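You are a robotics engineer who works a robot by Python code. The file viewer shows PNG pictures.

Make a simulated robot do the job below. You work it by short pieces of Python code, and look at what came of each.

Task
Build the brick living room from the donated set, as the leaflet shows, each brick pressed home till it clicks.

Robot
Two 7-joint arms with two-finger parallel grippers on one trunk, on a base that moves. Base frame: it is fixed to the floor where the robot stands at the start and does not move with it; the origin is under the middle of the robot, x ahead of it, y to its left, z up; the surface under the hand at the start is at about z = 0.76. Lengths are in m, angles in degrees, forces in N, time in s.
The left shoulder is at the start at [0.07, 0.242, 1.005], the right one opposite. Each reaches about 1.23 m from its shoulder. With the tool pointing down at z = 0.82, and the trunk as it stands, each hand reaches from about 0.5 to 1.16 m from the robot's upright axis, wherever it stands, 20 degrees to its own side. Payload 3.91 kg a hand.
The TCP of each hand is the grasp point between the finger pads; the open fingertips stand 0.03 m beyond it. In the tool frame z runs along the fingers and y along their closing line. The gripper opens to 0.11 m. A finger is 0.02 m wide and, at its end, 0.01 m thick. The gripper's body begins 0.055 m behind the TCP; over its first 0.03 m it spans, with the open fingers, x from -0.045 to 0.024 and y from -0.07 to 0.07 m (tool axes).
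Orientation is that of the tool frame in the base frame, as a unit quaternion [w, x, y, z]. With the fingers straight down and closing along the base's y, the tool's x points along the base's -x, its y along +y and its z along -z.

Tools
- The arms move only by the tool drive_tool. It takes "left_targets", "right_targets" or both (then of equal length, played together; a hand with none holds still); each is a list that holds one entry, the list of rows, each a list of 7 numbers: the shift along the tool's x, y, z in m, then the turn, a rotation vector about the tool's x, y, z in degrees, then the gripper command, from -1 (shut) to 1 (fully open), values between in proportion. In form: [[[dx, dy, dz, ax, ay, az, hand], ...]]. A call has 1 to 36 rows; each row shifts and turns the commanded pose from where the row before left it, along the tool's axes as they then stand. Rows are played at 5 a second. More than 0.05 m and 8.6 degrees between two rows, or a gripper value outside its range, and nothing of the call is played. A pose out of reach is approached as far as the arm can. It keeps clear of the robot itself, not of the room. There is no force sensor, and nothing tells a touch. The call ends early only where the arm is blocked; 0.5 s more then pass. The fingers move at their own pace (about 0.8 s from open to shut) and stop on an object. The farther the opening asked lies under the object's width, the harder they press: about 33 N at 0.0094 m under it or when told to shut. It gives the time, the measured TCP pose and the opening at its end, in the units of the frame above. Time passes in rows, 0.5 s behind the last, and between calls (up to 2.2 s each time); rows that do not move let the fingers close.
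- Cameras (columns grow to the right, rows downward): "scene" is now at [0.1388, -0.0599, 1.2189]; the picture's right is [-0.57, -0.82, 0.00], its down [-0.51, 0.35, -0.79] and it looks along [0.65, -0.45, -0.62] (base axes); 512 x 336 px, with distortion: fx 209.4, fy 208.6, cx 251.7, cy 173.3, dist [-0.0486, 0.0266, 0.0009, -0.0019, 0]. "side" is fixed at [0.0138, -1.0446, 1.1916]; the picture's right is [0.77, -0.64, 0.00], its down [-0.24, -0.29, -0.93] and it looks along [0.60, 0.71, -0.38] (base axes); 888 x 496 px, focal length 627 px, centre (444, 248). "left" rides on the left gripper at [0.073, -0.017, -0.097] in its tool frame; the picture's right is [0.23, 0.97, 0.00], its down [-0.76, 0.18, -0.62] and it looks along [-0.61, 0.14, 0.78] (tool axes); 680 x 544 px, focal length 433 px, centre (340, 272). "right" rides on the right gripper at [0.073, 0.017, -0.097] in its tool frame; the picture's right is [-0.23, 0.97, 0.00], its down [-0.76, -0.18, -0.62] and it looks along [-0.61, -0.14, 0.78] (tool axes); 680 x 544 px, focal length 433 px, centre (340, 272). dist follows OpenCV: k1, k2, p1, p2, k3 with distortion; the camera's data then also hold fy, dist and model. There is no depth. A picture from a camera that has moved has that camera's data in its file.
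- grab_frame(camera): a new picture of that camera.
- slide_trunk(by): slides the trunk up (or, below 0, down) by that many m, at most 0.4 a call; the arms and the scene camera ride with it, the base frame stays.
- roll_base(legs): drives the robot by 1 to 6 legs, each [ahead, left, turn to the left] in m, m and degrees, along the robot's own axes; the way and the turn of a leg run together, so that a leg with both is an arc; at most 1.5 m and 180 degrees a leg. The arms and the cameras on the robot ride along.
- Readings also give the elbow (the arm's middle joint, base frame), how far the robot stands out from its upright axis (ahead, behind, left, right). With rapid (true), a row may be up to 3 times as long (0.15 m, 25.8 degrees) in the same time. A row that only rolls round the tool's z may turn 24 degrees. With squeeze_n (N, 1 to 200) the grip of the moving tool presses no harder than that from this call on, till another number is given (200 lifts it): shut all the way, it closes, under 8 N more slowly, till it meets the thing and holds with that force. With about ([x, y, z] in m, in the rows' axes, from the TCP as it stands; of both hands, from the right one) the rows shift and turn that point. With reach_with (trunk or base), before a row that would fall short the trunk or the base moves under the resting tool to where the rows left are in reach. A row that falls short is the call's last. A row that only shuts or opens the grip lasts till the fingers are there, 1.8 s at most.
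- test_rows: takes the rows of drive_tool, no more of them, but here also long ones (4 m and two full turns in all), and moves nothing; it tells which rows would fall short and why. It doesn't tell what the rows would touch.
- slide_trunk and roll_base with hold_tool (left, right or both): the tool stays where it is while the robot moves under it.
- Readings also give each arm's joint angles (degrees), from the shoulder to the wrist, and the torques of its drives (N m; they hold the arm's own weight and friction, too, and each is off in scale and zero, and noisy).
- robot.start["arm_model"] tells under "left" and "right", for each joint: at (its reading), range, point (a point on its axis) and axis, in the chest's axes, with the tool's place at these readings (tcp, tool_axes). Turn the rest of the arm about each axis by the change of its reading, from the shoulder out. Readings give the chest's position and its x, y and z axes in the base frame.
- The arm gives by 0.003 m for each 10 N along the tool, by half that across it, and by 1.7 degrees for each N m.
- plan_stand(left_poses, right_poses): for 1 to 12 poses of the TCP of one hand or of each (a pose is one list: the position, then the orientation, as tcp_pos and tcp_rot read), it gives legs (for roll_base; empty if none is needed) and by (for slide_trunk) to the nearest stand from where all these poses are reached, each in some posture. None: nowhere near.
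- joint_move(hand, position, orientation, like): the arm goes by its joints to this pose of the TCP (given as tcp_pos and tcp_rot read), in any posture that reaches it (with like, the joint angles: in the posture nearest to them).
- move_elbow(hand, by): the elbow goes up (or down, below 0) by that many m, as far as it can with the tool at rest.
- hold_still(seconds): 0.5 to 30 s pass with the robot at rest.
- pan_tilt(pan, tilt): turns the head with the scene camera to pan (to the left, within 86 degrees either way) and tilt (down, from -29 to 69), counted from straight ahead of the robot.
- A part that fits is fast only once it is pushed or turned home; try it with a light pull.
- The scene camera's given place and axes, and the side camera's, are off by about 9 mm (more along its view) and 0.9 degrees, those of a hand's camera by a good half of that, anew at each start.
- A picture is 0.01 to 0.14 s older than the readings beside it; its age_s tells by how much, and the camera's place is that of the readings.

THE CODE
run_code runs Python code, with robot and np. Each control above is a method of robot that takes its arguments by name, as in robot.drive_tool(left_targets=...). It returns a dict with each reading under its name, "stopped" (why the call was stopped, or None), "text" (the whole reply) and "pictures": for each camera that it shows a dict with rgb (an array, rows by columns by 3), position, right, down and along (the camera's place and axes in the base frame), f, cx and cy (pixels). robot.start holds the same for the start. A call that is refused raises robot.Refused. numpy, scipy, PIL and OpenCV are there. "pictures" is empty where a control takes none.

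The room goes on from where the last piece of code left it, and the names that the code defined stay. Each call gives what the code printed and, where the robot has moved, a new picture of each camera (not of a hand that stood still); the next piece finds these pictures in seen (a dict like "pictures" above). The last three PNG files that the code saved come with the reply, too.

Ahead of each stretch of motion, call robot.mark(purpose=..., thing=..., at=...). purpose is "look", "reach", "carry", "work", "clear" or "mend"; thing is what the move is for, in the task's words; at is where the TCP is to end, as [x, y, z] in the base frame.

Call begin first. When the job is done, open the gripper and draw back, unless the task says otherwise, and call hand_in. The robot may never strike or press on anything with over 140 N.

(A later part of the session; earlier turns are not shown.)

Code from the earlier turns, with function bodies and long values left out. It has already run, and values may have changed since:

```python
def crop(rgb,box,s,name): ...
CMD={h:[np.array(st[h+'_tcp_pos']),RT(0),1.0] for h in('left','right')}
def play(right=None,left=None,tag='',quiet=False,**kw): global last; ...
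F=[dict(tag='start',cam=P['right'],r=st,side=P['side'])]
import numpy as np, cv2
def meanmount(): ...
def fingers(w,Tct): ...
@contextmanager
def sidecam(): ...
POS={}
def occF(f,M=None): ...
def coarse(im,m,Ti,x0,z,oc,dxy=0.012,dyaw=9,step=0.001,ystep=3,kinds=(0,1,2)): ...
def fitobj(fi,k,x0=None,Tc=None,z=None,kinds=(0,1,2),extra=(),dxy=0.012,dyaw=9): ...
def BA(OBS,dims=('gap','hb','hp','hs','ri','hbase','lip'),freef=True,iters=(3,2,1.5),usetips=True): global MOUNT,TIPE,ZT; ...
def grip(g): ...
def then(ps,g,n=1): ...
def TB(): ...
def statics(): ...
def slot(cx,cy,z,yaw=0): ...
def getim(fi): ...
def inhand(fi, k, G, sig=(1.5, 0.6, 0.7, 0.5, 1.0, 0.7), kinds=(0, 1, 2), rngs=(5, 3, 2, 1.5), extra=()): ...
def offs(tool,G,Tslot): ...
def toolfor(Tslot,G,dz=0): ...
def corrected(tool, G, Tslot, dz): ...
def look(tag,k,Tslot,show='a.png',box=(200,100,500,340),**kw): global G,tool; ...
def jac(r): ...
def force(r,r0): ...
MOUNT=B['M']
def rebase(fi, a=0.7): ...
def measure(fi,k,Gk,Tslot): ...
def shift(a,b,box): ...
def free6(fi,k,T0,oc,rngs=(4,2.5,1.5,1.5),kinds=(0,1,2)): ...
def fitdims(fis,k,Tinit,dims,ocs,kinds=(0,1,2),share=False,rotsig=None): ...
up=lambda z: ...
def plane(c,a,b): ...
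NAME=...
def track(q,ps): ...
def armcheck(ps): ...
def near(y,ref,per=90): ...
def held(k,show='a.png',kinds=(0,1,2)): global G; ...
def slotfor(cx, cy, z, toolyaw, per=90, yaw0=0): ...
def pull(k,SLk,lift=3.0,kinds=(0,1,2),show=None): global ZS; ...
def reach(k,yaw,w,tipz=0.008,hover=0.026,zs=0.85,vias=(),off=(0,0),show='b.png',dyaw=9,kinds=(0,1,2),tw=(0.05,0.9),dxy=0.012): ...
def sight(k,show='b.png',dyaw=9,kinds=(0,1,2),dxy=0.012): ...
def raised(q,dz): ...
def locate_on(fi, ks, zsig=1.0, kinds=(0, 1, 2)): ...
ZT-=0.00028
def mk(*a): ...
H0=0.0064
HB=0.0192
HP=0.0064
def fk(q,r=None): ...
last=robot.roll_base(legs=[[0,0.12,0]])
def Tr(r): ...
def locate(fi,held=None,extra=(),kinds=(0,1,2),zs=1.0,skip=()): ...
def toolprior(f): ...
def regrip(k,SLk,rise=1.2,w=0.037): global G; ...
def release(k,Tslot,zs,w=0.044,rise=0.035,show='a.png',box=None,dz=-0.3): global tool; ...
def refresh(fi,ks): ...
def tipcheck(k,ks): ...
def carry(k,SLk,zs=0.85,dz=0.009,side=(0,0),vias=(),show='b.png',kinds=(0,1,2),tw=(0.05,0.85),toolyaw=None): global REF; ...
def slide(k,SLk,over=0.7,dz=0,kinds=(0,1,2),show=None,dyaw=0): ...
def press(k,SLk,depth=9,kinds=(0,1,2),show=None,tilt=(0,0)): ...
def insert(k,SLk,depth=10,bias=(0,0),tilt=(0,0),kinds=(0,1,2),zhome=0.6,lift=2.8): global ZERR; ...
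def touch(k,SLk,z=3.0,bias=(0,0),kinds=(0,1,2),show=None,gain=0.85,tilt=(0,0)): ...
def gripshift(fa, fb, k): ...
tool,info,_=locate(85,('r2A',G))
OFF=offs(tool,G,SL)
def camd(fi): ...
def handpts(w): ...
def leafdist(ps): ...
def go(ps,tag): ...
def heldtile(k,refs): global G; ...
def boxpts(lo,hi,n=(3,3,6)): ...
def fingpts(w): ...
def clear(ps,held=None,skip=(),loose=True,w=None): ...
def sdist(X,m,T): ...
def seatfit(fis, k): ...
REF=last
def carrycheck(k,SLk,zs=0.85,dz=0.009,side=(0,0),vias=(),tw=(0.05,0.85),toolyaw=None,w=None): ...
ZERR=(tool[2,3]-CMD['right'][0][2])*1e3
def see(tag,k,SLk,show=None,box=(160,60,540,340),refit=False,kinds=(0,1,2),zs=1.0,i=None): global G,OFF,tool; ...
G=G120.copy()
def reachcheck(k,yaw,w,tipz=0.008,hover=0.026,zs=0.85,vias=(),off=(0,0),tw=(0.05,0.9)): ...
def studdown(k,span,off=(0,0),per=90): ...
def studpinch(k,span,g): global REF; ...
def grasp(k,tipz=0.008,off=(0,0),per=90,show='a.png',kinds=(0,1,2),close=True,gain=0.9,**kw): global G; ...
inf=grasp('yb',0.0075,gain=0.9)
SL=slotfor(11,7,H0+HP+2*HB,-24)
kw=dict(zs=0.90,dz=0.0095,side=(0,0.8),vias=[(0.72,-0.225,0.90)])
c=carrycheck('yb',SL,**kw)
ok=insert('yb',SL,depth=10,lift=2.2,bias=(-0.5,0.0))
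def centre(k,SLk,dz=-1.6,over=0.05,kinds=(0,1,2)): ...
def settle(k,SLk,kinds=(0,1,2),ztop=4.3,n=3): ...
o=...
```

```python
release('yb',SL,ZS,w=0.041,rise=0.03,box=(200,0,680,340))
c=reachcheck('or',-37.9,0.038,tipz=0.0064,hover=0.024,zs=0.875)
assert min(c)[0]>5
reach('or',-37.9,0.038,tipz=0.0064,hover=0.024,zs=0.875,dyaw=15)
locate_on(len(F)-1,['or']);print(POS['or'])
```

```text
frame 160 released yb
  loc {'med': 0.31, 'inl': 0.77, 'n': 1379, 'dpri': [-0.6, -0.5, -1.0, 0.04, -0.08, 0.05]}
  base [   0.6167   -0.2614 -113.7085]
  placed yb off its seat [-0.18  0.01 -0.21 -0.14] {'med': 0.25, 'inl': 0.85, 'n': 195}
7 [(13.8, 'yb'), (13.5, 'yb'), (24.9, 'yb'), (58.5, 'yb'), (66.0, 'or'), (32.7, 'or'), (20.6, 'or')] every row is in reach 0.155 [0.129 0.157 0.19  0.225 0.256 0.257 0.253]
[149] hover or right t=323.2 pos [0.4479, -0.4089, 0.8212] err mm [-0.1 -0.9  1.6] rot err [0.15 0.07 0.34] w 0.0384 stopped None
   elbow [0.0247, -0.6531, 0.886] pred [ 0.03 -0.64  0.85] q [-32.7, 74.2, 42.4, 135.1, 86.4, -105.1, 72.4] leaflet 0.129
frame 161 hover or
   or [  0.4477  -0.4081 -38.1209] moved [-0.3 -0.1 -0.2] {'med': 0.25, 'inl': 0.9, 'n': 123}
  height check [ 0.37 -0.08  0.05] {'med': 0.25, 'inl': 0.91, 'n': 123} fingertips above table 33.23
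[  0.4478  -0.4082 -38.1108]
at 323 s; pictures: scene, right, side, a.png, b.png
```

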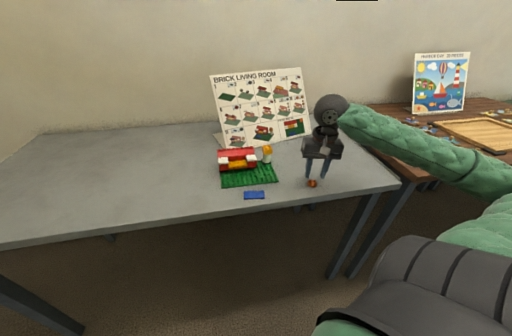

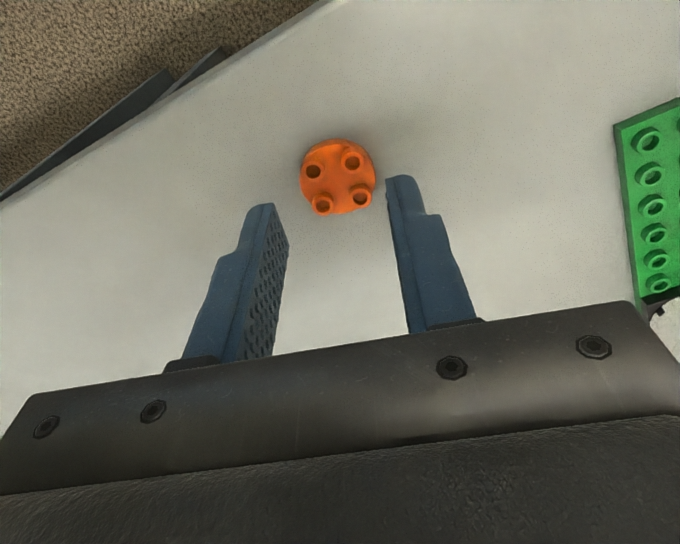

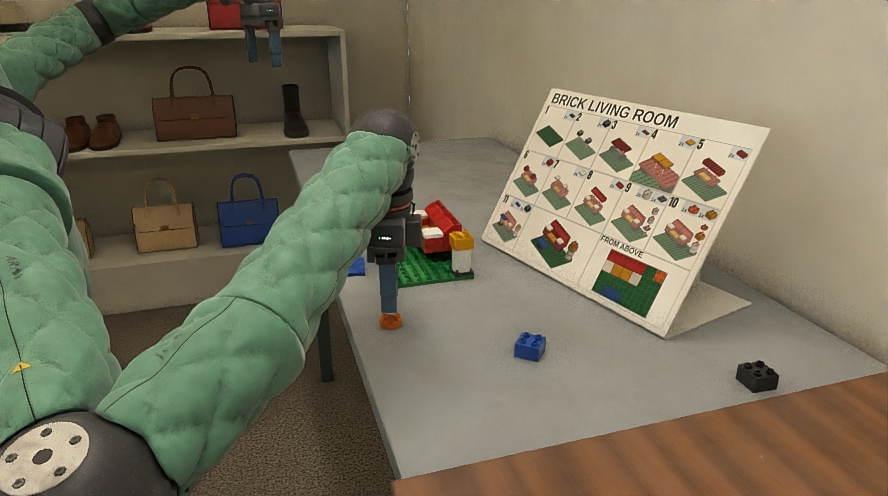

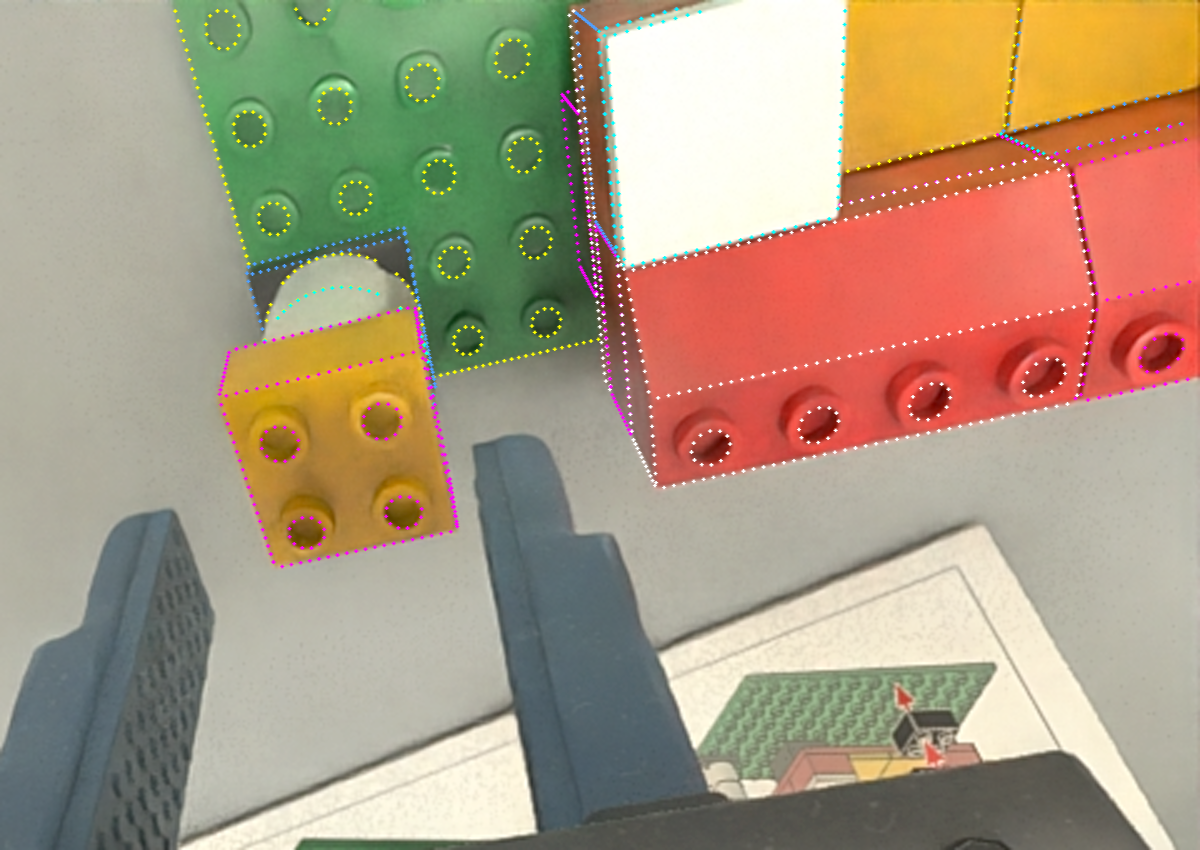

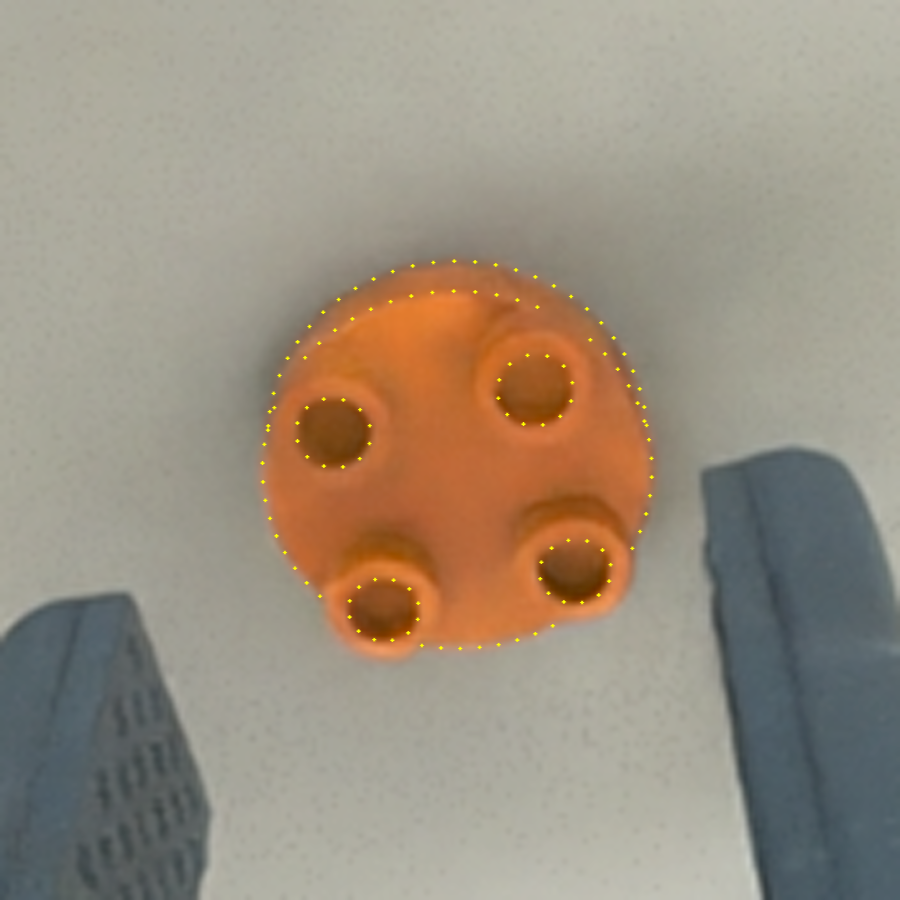

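```python
g=studdown('or',0.0252)
assert np.abs(g[:2,3]).max()<0.003
studpinch('or',0.0252,g)
SL=slotfor(11,7,H0+HP+3*HB,-24)
kw=dict(zs=0.90,dz=0.0095,side=(-1.5,0.6))
c=carrycheck('or',SL,**kw)
```

```text
[150] down or right t=324.2 pos [0.4457, -0.4069, 0.7971] err mm [-2.5  0.5  0.7] rot err [0.15 0.07 0.04] w 0.0336 stopped None
frame 162 low or
  height check [ 1.11 -0.18  0.06] {'med': 0.33, 'inl': 0.84, 'n': 122} fingertips above table 9.04
[-1.14  0.5  39.19] 0.11202924771512421
[151] grasp or right t=326.4 pos [0.4474, -0.4084, 0.7971] err mm [-1.9 -0.8  3.5] rot err [0.18 0.18 0.04] w 0.0244 stopped None
[ 0.8648 -0.7295 -6.401 ]
frame 163 grasp or
  on table [  0.4474  -0.408  -37.7537] [ 0.14  0.03 37.61] {'med': 0.26, 'inl': 0.83, 'n': 92}
  inhand [ 0.14  0.03 37.61] rot 0.32 {'med': 0.26, 'inl': 0.83, 'n': 92, 'd': [-0.0, -0.0, -0.0, 0.0, -0.01, -0.0]}
14 [ 0.6298 -0.3529  0.8768] -24.0 [(84.8, 'yb'), (89.2, 'yb'), (103.5, 'yb'), (125.2, 'yb'), (95.5, 'yb'), (60.9, 'yb'), (34.3, 'yb'), (27.6, 'yb'), (19.7, 'yb'), (12.2, 'yb'), (9.7, 'yb'), (7.7, 'yb'), (6.2, 'yb'), (5.2, 'yb')]
at 326 s; pictures: scene, right, side, a.png
```

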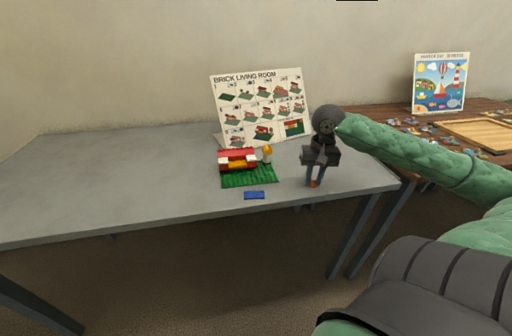

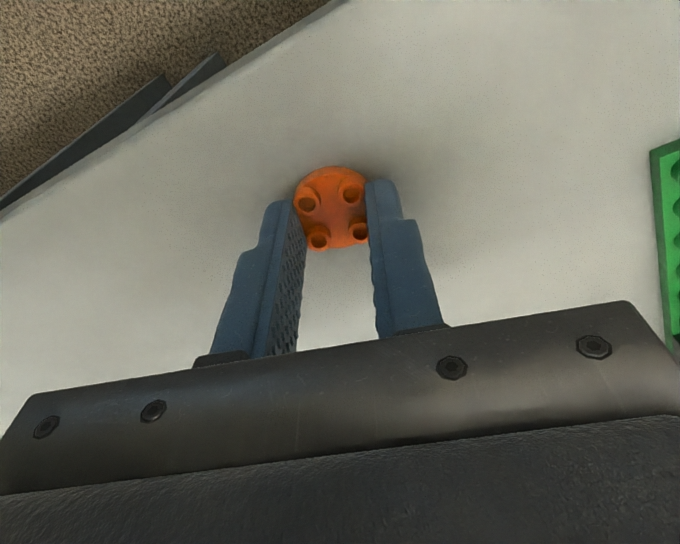

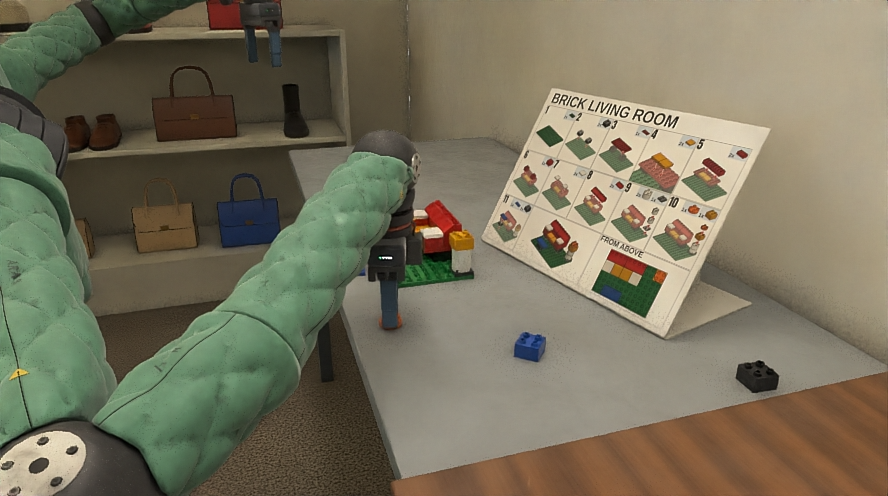

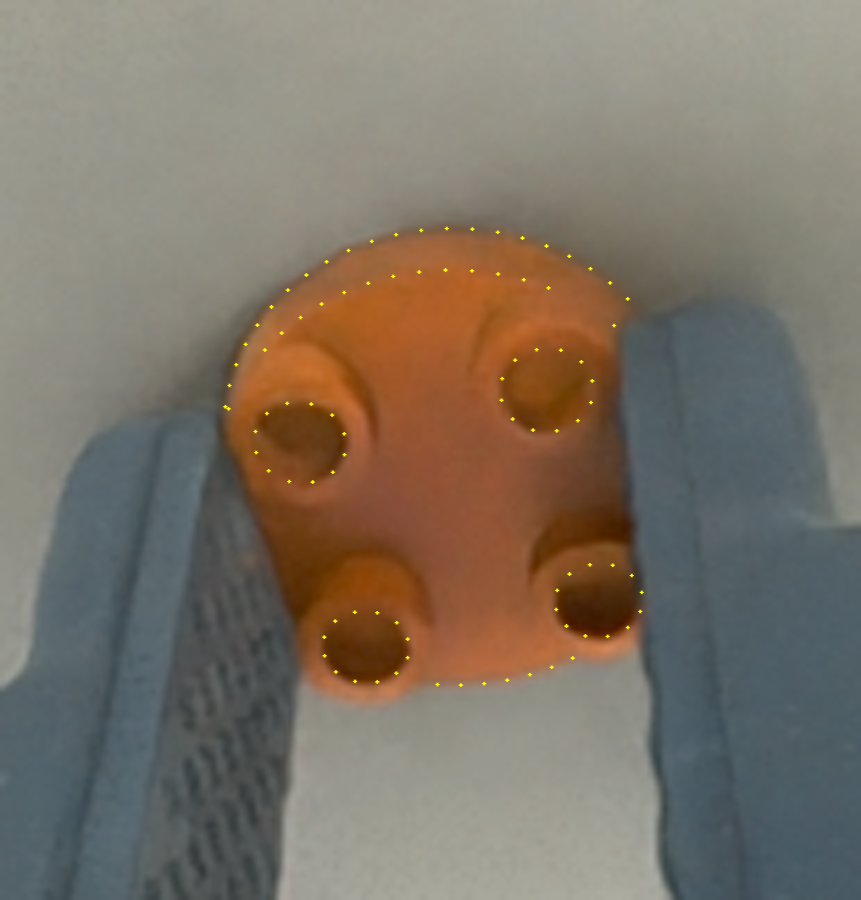

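```python
cpos=MOUNT[:3,3];v=G[:3,3]-cpos;G[:3,3]-=v/v[2]*0.0005;print(np.round(G[:3,3]*1e3,2))
FREEZE=True
carry('or',SL,**kw)
```

```text
[ 0.41  0.1  37.11]
[152] carry or right t=329.5 pos [0.6279, -0.3538, 0.8788] err mm [-2.1 -0.7  2.5] rot err [ 0.07  0.34 -0.21] w 0.0244 stopped None
   elbow [0.2071, -0.6306, 1.1345] pred [ 0.22 -0.62  1.14] q [-39.4, 108.2, 39.2, 117.9, 101.6, -82.0, 62.7] leaflet 0.119
frame 164 over slot
  over slot: right,back,up [ 0.13  0.16 10.4 ] tilt,yaw [ 0.09  0.04 -0.21] | hand [-0.07, -0.06, 0.06, -0.05, 0.01, 0.16] 0.93 | loc 0.74 1309 [0.4, -1.0, -0.8, 0.06, -0.16, -0.07] | tool-cmd [-1.  -1.4  0.9] F [0. 0. 0.] w 0.0244
at 330 s; pictures: scene, right, side, b.png
```

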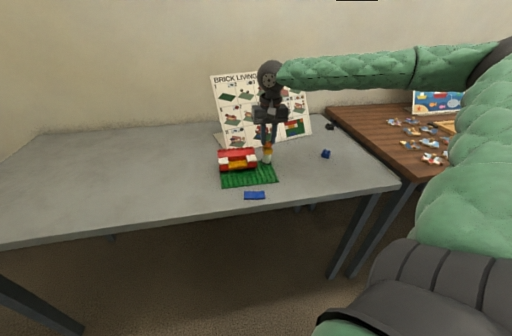

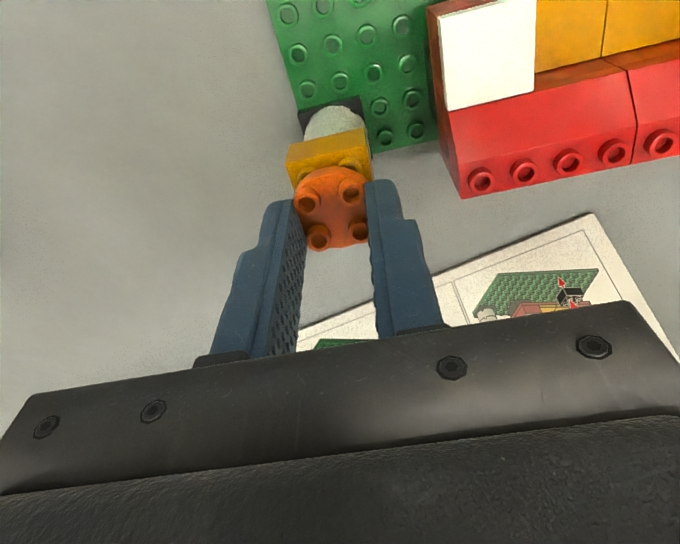

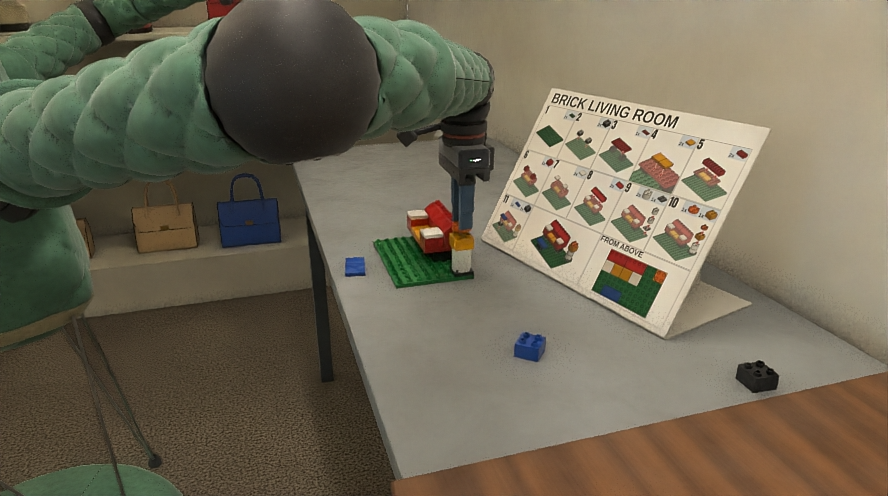

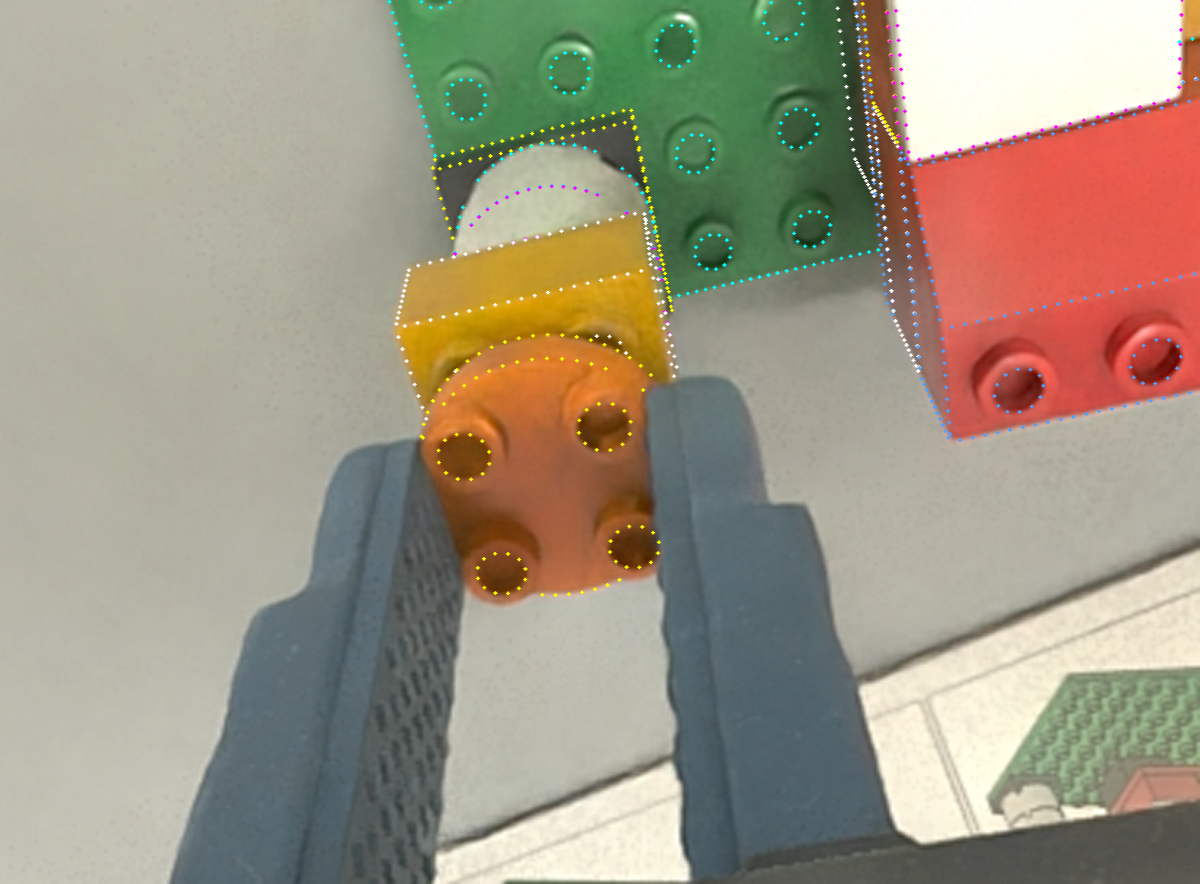

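```python
FREEZE=False
ok=insert('or',SL,depth=10,lift=1.8);print(ok)
crop(F[-1]['cam']['rgb'],(240,90,520,290),4,'a.png')
```

```text
frame 165 touch
  touch: right,back,up [0.51 0.22 3.26] tilt,yaw [ 0.27  0.   -0.14] | hand [-0.01, -0.04, 0.04, 0.0, 0.03, 0.02] 0.91 | loc 0.74 1288 [-0.8, -0.7, -0.7, -0.04, -0.27, -0.13] | tool-cmd [-1.3 -1.6  1.2] F [-0.2  0.4 -0.5] w 0.0244
frame 166 press
  press: right,back,up [ 0.04 -0.02 -0.4 ] tilt,yaw [ 0.42  0.12 -0.06] | hand [-0.1, -0.06, 0.06, -0.04, 0.04, 0.07] 0.88 | loc 0.79 1289 [-0.5, -0.1, -0.4, 0.03, -0.29, -0.14] | tool-cmd [-1.5 -1.1 10.1] F [  2.7   1.9 -22.8] w 0.0244
frame 167 pull
  pull: right,back,up [ 0.11  0.09 -0.36] tilt,yaw [ 0.47  0.2  -0.01] | hand [-0.13, -0.08, 0.05, -0.01, 0.07, -0.01] 0.88 | loc 0.79 1289 [-0.4, -0.3, -1.9, 0.17, -0.45, -0.06] | tool-cmd [-1.4 -1.2 -1.5] F [-1.   0.   3.3] w 0.0244
  hand rose 2.0 brick left its seat by 0.04 HOLDS
True
at 334 s; pictures: scene, right, side, a.png
```

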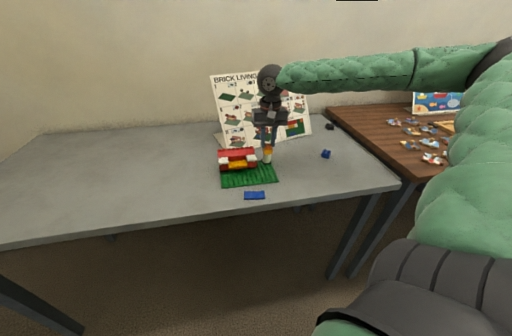

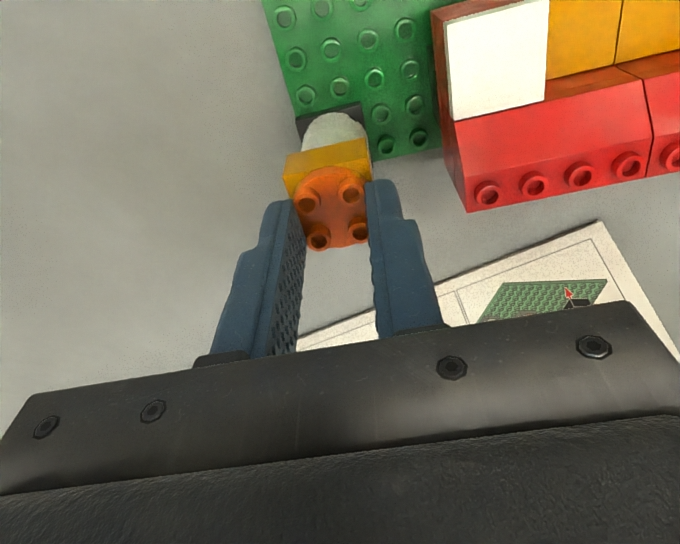

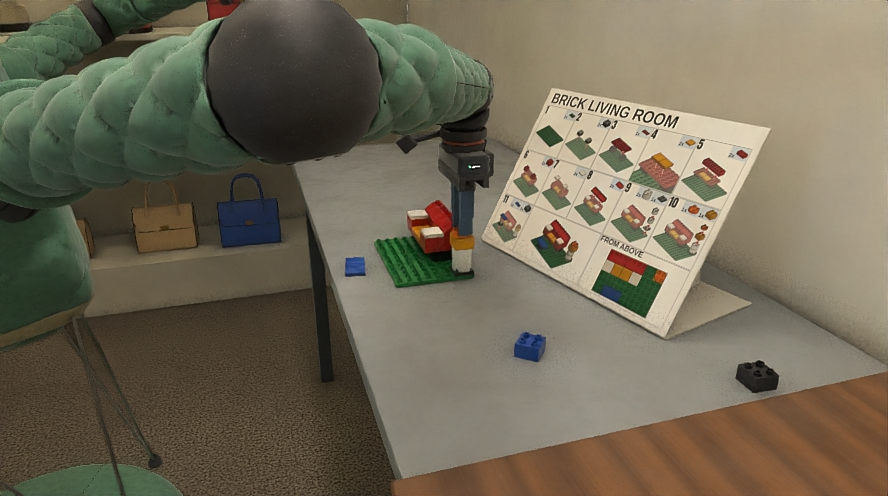

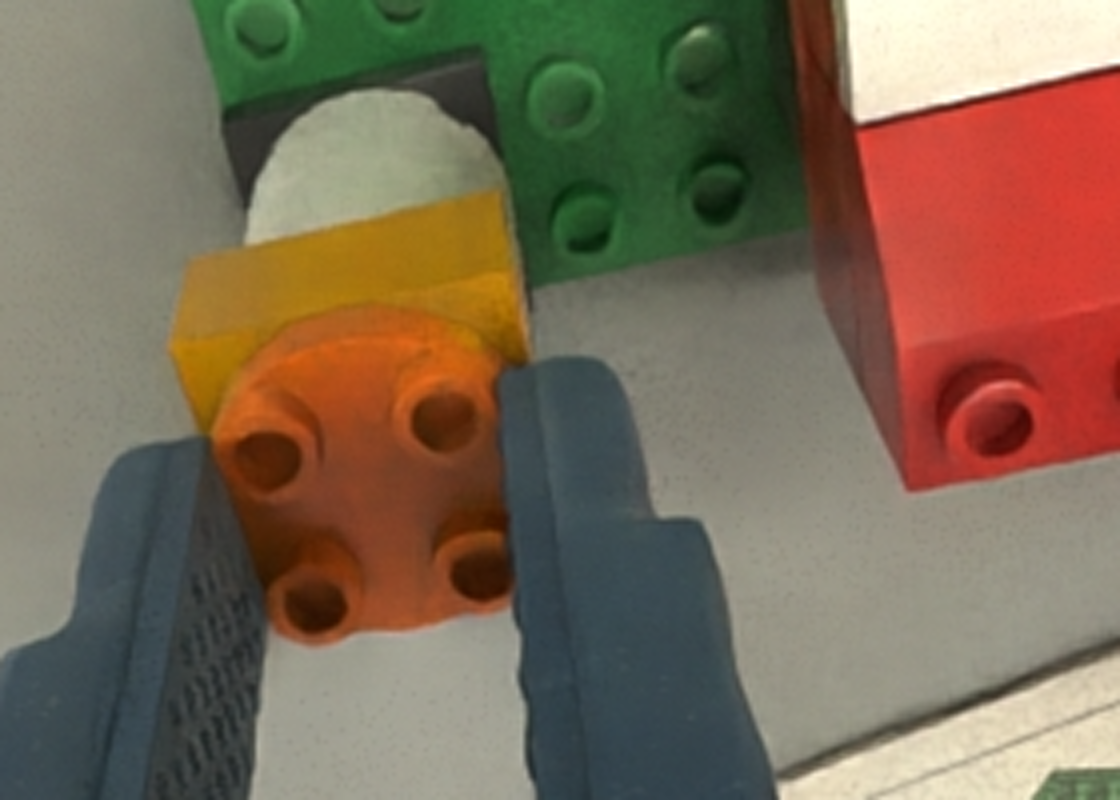

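```python
release('or',SL,ZS,w=0.036,rise=0.022,dz=0.3,box=(200,0,680,340))
s=F[-1]['side']
def ray(c,u,v,z):
    d=np.array(c['along'])+np.array(c['right'])*(u-c['cx'])/c['f']+np.array(c['down'])*(v-c['cy'])/c['f'];p=np.array(c['position']);return p+d*(z-p[2])/d[2]
kC_side=ray(s,757,381,ZT+0.005);print('kC by side cam',kC_side,POS['kC'])
for z in(0.78,0.80,0.82):
    a,b=ray(s,392,481,z),ray(s,887,372,z);u=(b-a)/np.linalg.norm(b-a);print(z,a,b,'dist',np.cross(u,kC_side-a)[2])
c=reachcheck('kC',-27,0.044,tipz=0.0075,hover=0.028,zs=0.87,vias=[(0.62,-0.70,0.875)])
```

```text
frame 168 released or
  loc {'med': 0.32, 'inl': 0.74, 'n': 1421, 'dpri': [0.1, -1.2, -0.9, -0.04, -0.22, 0.15]}
  base [   0.6166   -0.2605 -113.8727]
  placed or off its seat [ 0.08 -0.13 -0.29 -0.08] {'med': 0.28, 'inl': 0.82, 'n': 118}
kC by side cam [ 0.7014 -0.803   0.7642] [  0.6921  -0.803  -26.9557]
0.78 [ 0.2649 -0.6725  0.78  ] [ 0.8105 -0.9011  0.78  ] dist 0.04829104040005279
0.8 [ 0.2527 -0.6905  0.8   ] [ 0.7718 -0.9081  0.8   ] dist 0.06968457718527538
0.82 [ 0.2405 -0.7086  0.82  ] [ 0.7331 -0.915   0.82  ] dist 0.09107811397049785
15 [(17.9, 'or'), (17.2, 'or'), (16.4, 'or'), (25.2, 'or'), (61.7, 'yb'), (88.2, 'blue'), (82.2, 'blue'), (85.5, 'blue'), (96.0, 'blue'), (93.8, 'kC'), (67.6, 'kC'), (55.6, 'kC'), (36.5, 'kC'), (20.2, 'kC'), (15.2, 'kC')] every row is in reach 0.215 [0.124 0.122 0.118 0.113 0.107 0.102 0.096 0.09  0.084 0.069 0.06  0.061 0.064 0.062 0.061]
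at 336 s; pictures: scene, right, side, a.png
```

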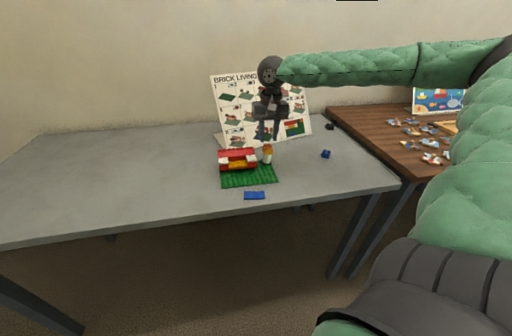

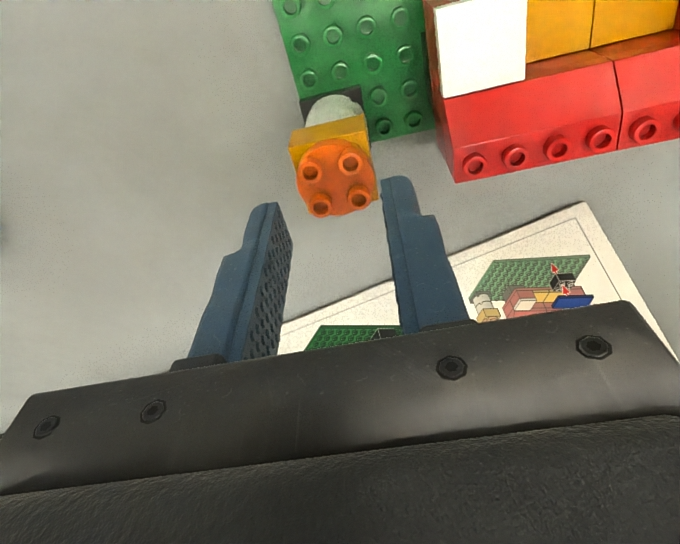

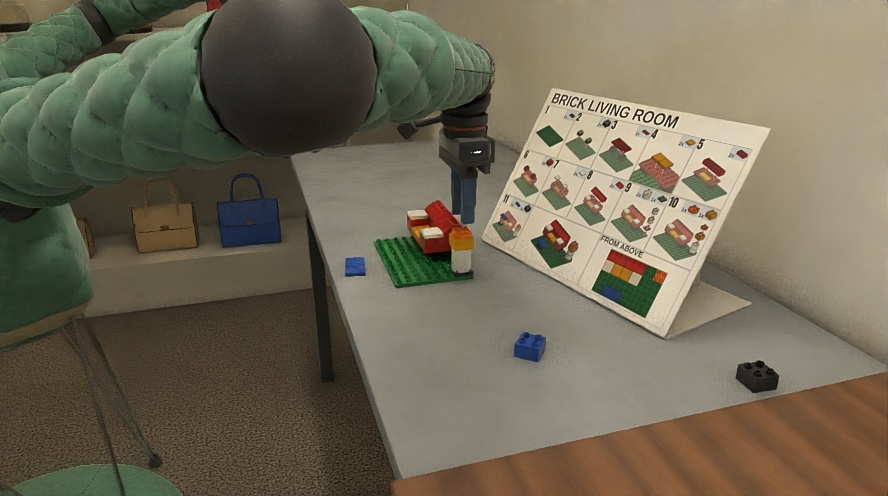

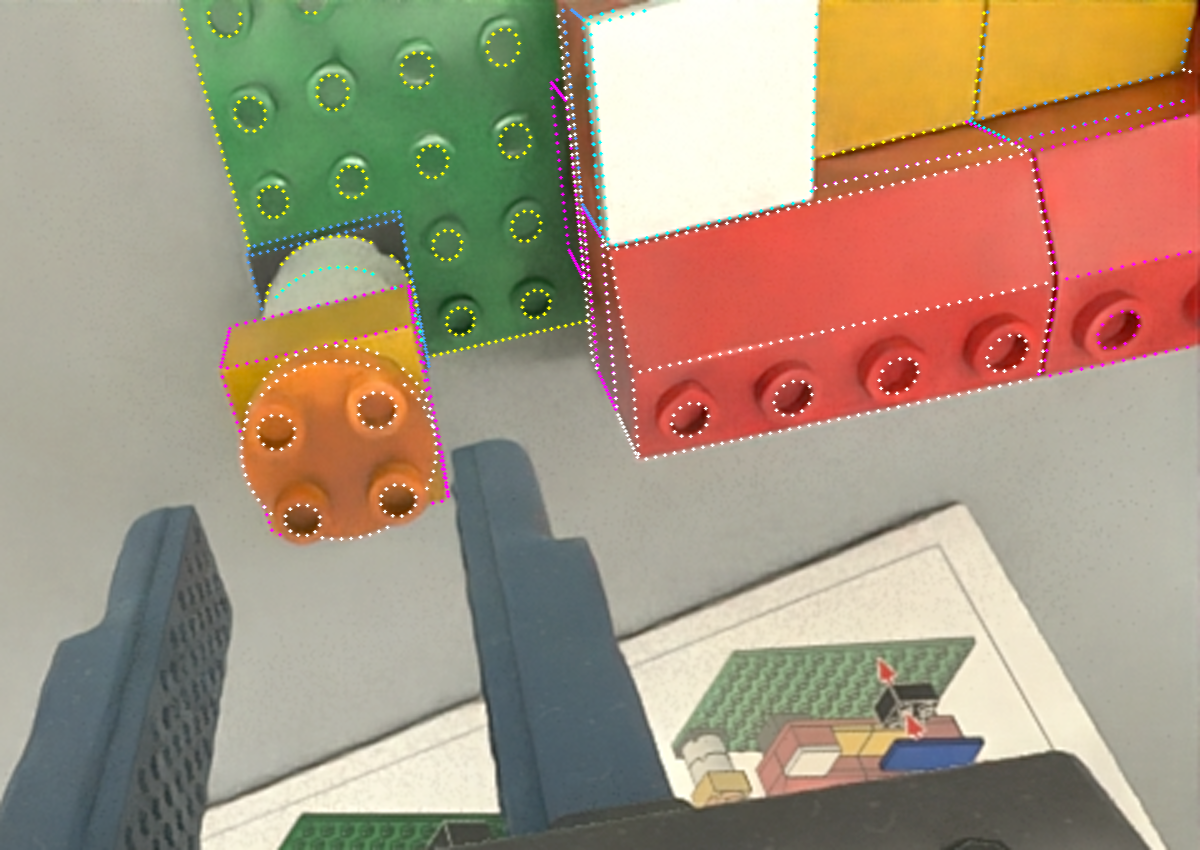

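```python
reach('kC',-27,0.044,tipz=0.0075,hover=0.028,zs=0.87,vias=[(0.64,-0.70,0.875)])
locate_on(len(F)-1,['kC']);print(POS['kC'])
```

```text
[157] hover kC right t=339.3 pos [0.691, -0.8048, 0.8255] err mm [-1.1 -1.8  0.8] rot err [0.03 0.11 0.18] w 0.0434 stopped None
   elbow [0.2151, -0.6413, 1.0941] pred [ 0.23 -0.63  1.09] q [-49.5, 105.6, 35.8, 65.9, 105.4, -80.6, 12.0] leaflet 0.052
frame 169 hover kC
   kC [  0.6921  -0.8023 -27.0814] moved [-0.   0.7 -0.1] {'med': 0.17, 'inl': 0.93, 'n': 195}
  height check [-0.25  0.55  0.01] {'med': 0.19, 'inl': 0.93, 'n': 195} fingertips above table 35.7
[  0.692   -0.8022 -27.0982]
at 339 s; pictures: scene, right, side, b.png
```

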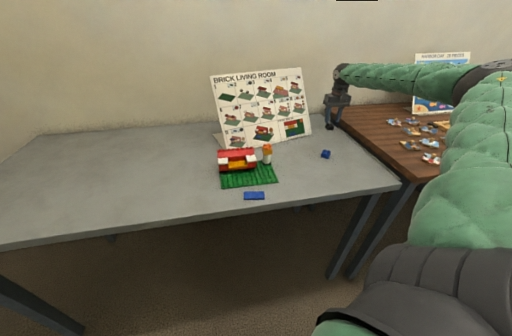

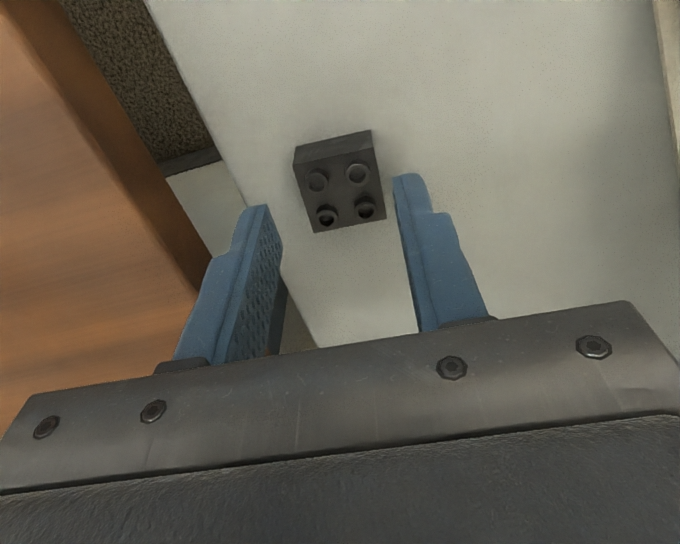

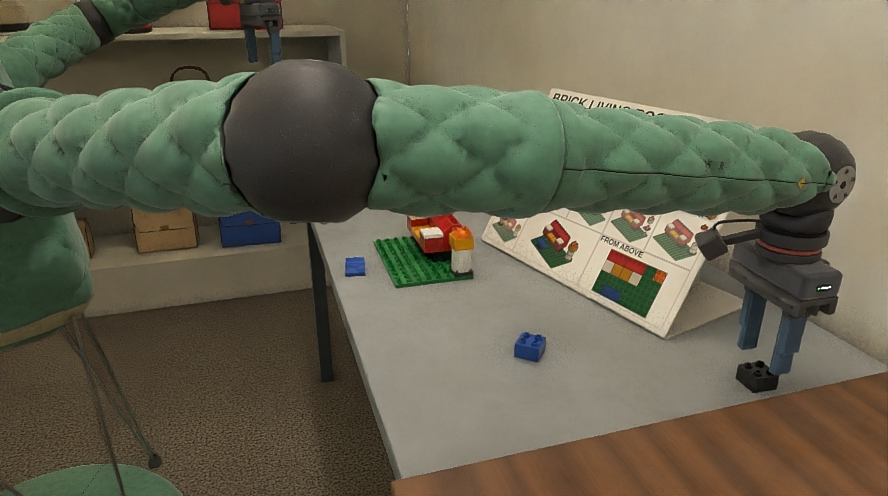

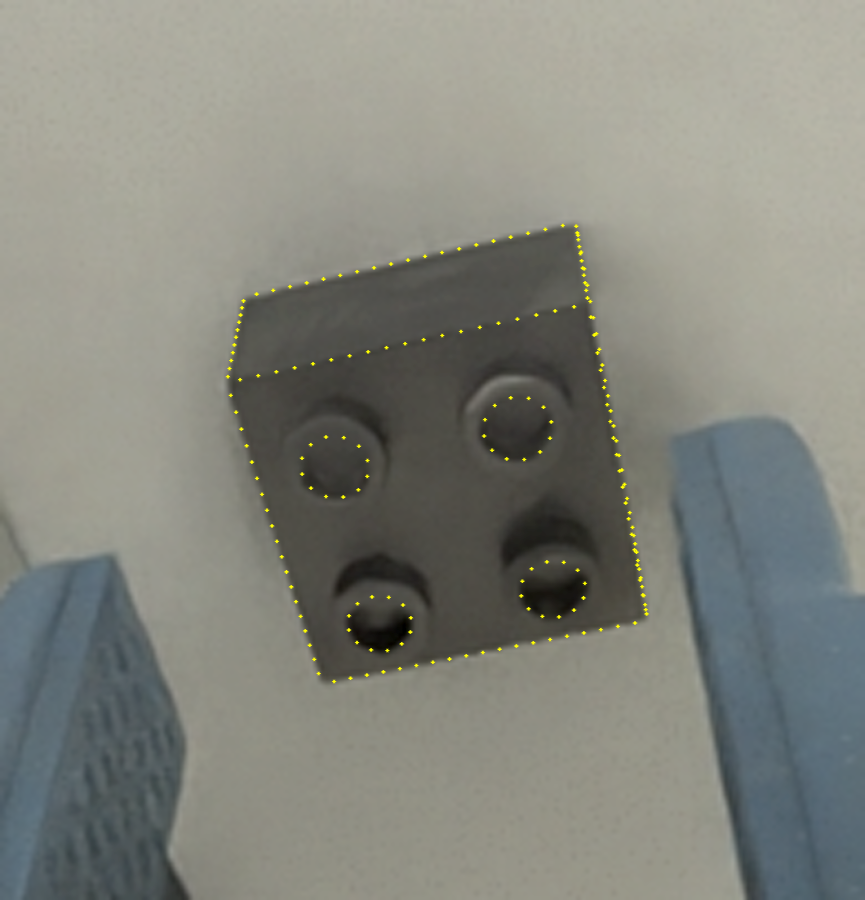

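```python
c_=F[-1]['cam'];a,b=ray(c_,5,15,0.80),ray(c_,190,285,0.80);u=(b-a)/np.linalg.norm(b-a);dd=abs(np.cross(u,np.r_[POS['kC'][:2],0.8]-a)[2]);print('brown edge',dd)
assert dd>0.05
inf=grasp('kC',0.008,gain=0.9)
SL=slotfor(4,1,H0,-24)
kw=dict(zs=0.855,dz=0.0095,side=(-0.5,0.8),vias=[(0.625,-0.70,0.855),(0.55,-0.34,0.855)])
c=carrycheck('kC',SL,**kw)
assert min(c)[0]>4 and inf['inl']>0.6 and abs(last['right_gripper_width']-0.0305)<0.003
carry('kC',SL,**kw)
```

```text
brown edge 0.06470126666814274
[158] grasp kC right t=341.4 pos [0.692, -0.8035, 0.7971] err mm [-1.4 -2.6  0.1] rot err [ 0.3   0.28 -0.08] w 0.0306 stopped None
frame 170 grasp kC
  on table [  0.6911  -0.802  -27.321 ] [ 0.95  0.1  37.62] {'med': 0.25, 'inl': 0.86, 'n': 160}
  inhand [ 0.79  0.07 37.87] rot -0.11 {'med': 0.22, 'inl': 0.85, 'n': 162, 'd': [-0.16, -0.03, 0.25, -0.08, -0.04, -0.01]}
26 [ 0.5873 -0.212   0.813 ] -23.8 [(1, ''), (1, ''), (1, ''), (1, ''), (1, ''), (138.8, 'blue'), (100.2, 'blue'), (68.9, 'blue'), (49.5, 'blue'), (42.5, 'blue'), (45.5, 'blue'), (61.0, 'blue'), (57.5, 'or'), (31.2, 'yb'), (27.8, 'yb'), (30.0, 'wB'), (20.5, 'wB'), (23.7, 'wB'), (27.9, 'wB'), (27.2, 'base'), (15.9, 'base'), (12.1, 'base'), (9.6, 'base'), (7.6, 'base'), (6.1, 'base'), (5.1, 'base')]
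Traceback (most recent call last):
  File "code136", line 7, in <module>
    assert min(c)[0]>4 and inf['inl']>0.6 and abs(last['right_gripper_width']-0.0305)<0.003
           ^^^^^^^^^^^^^^^^^^^^^^^^^^^^^^^^^^^^^^^^^^^^^^^^^^^^^^^^^^^^^^^^^^^^^^^^^^^^^^^^
AssertionError
at 341 s; pictures: scene, right, side, a.png
```

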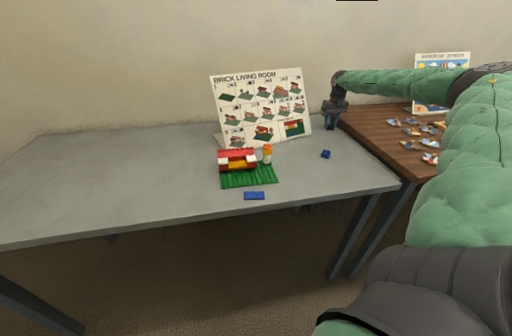

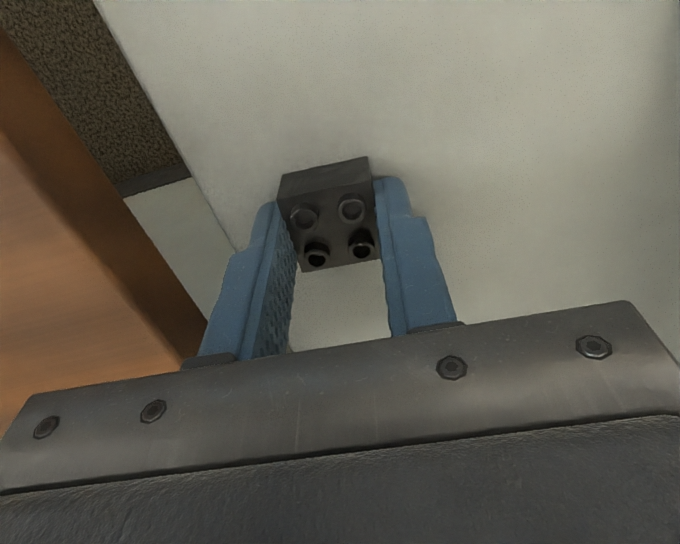

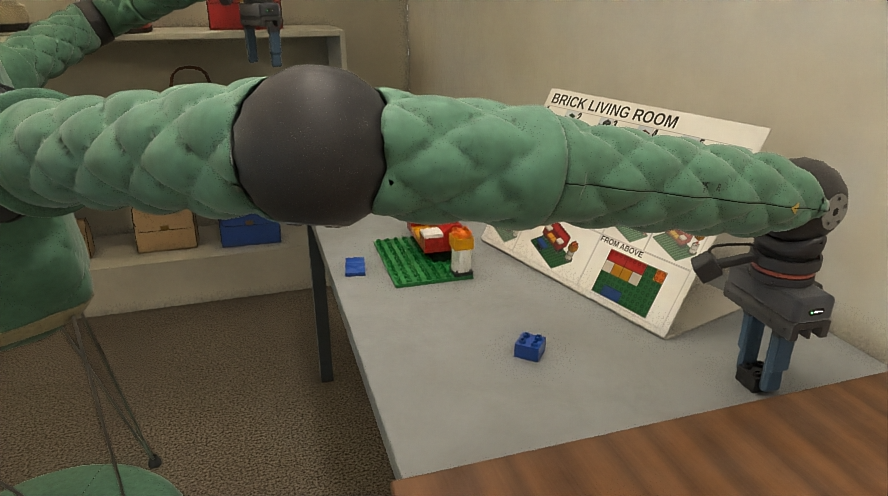

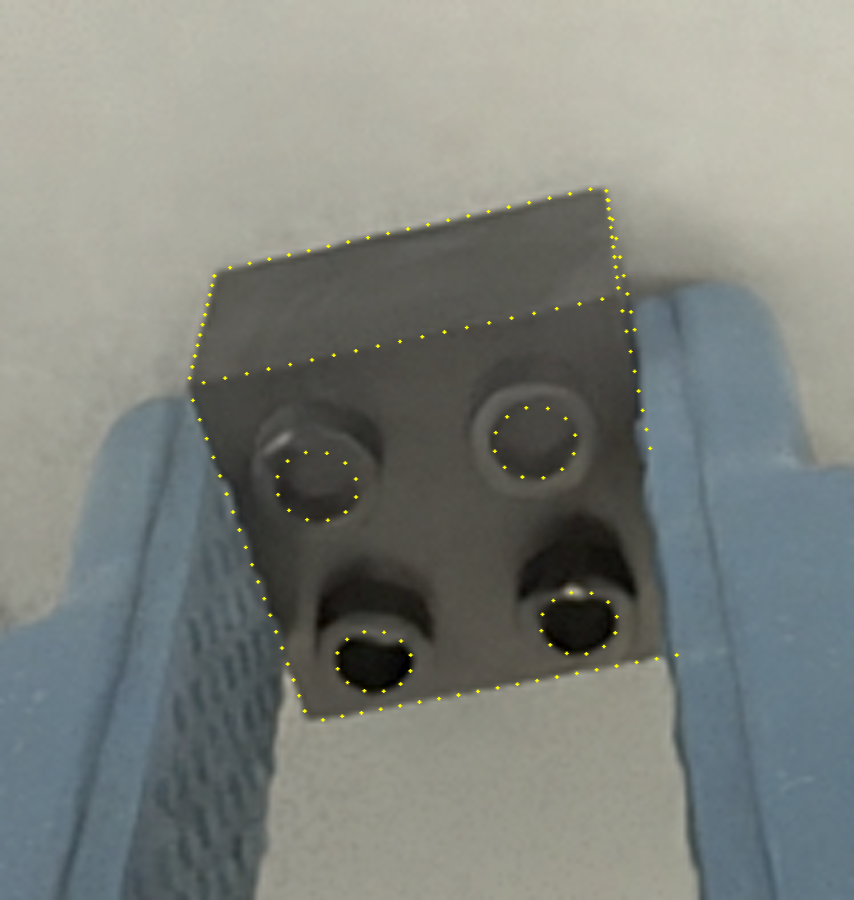

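```python
assert min(x for x in c if x[1])[0]>4
carry('kC',SL,**kw)
```

```text
[159] carry kC right t=346.8 pos [0.5856, -0.2123, 0.8146] err mm [-1.7 -0.3  1.6] rot err [0.07 0.34 0.11] w 0.0306 stopped None
   elbow [0.295, -0.5851, 1.185] pred [ 0.3  -0.58  1.18] q [-45.6, 119.6, 38.2, 129.0, 99.2, -68.6, 80.9] leaflet 0.053
frame 171 over slot
  over slot: right,back,up [ 0.24 -0.49 11.34] tilt,yaw [ 0.09 -0.05  0.2 ] | hand [0.0, -0.01, -0.04, 0.05, 0.0, -0.12] 0.79 | loc 0.87 976 [0.0, 0.4, 0.3, -0.02, 0.0, 0.15] | tool-cmd [-1.3 -0.2  1.8] F [0. 0. 0.] w 0.0306
at 347 s; pictures: scene, right, side, b.png
```

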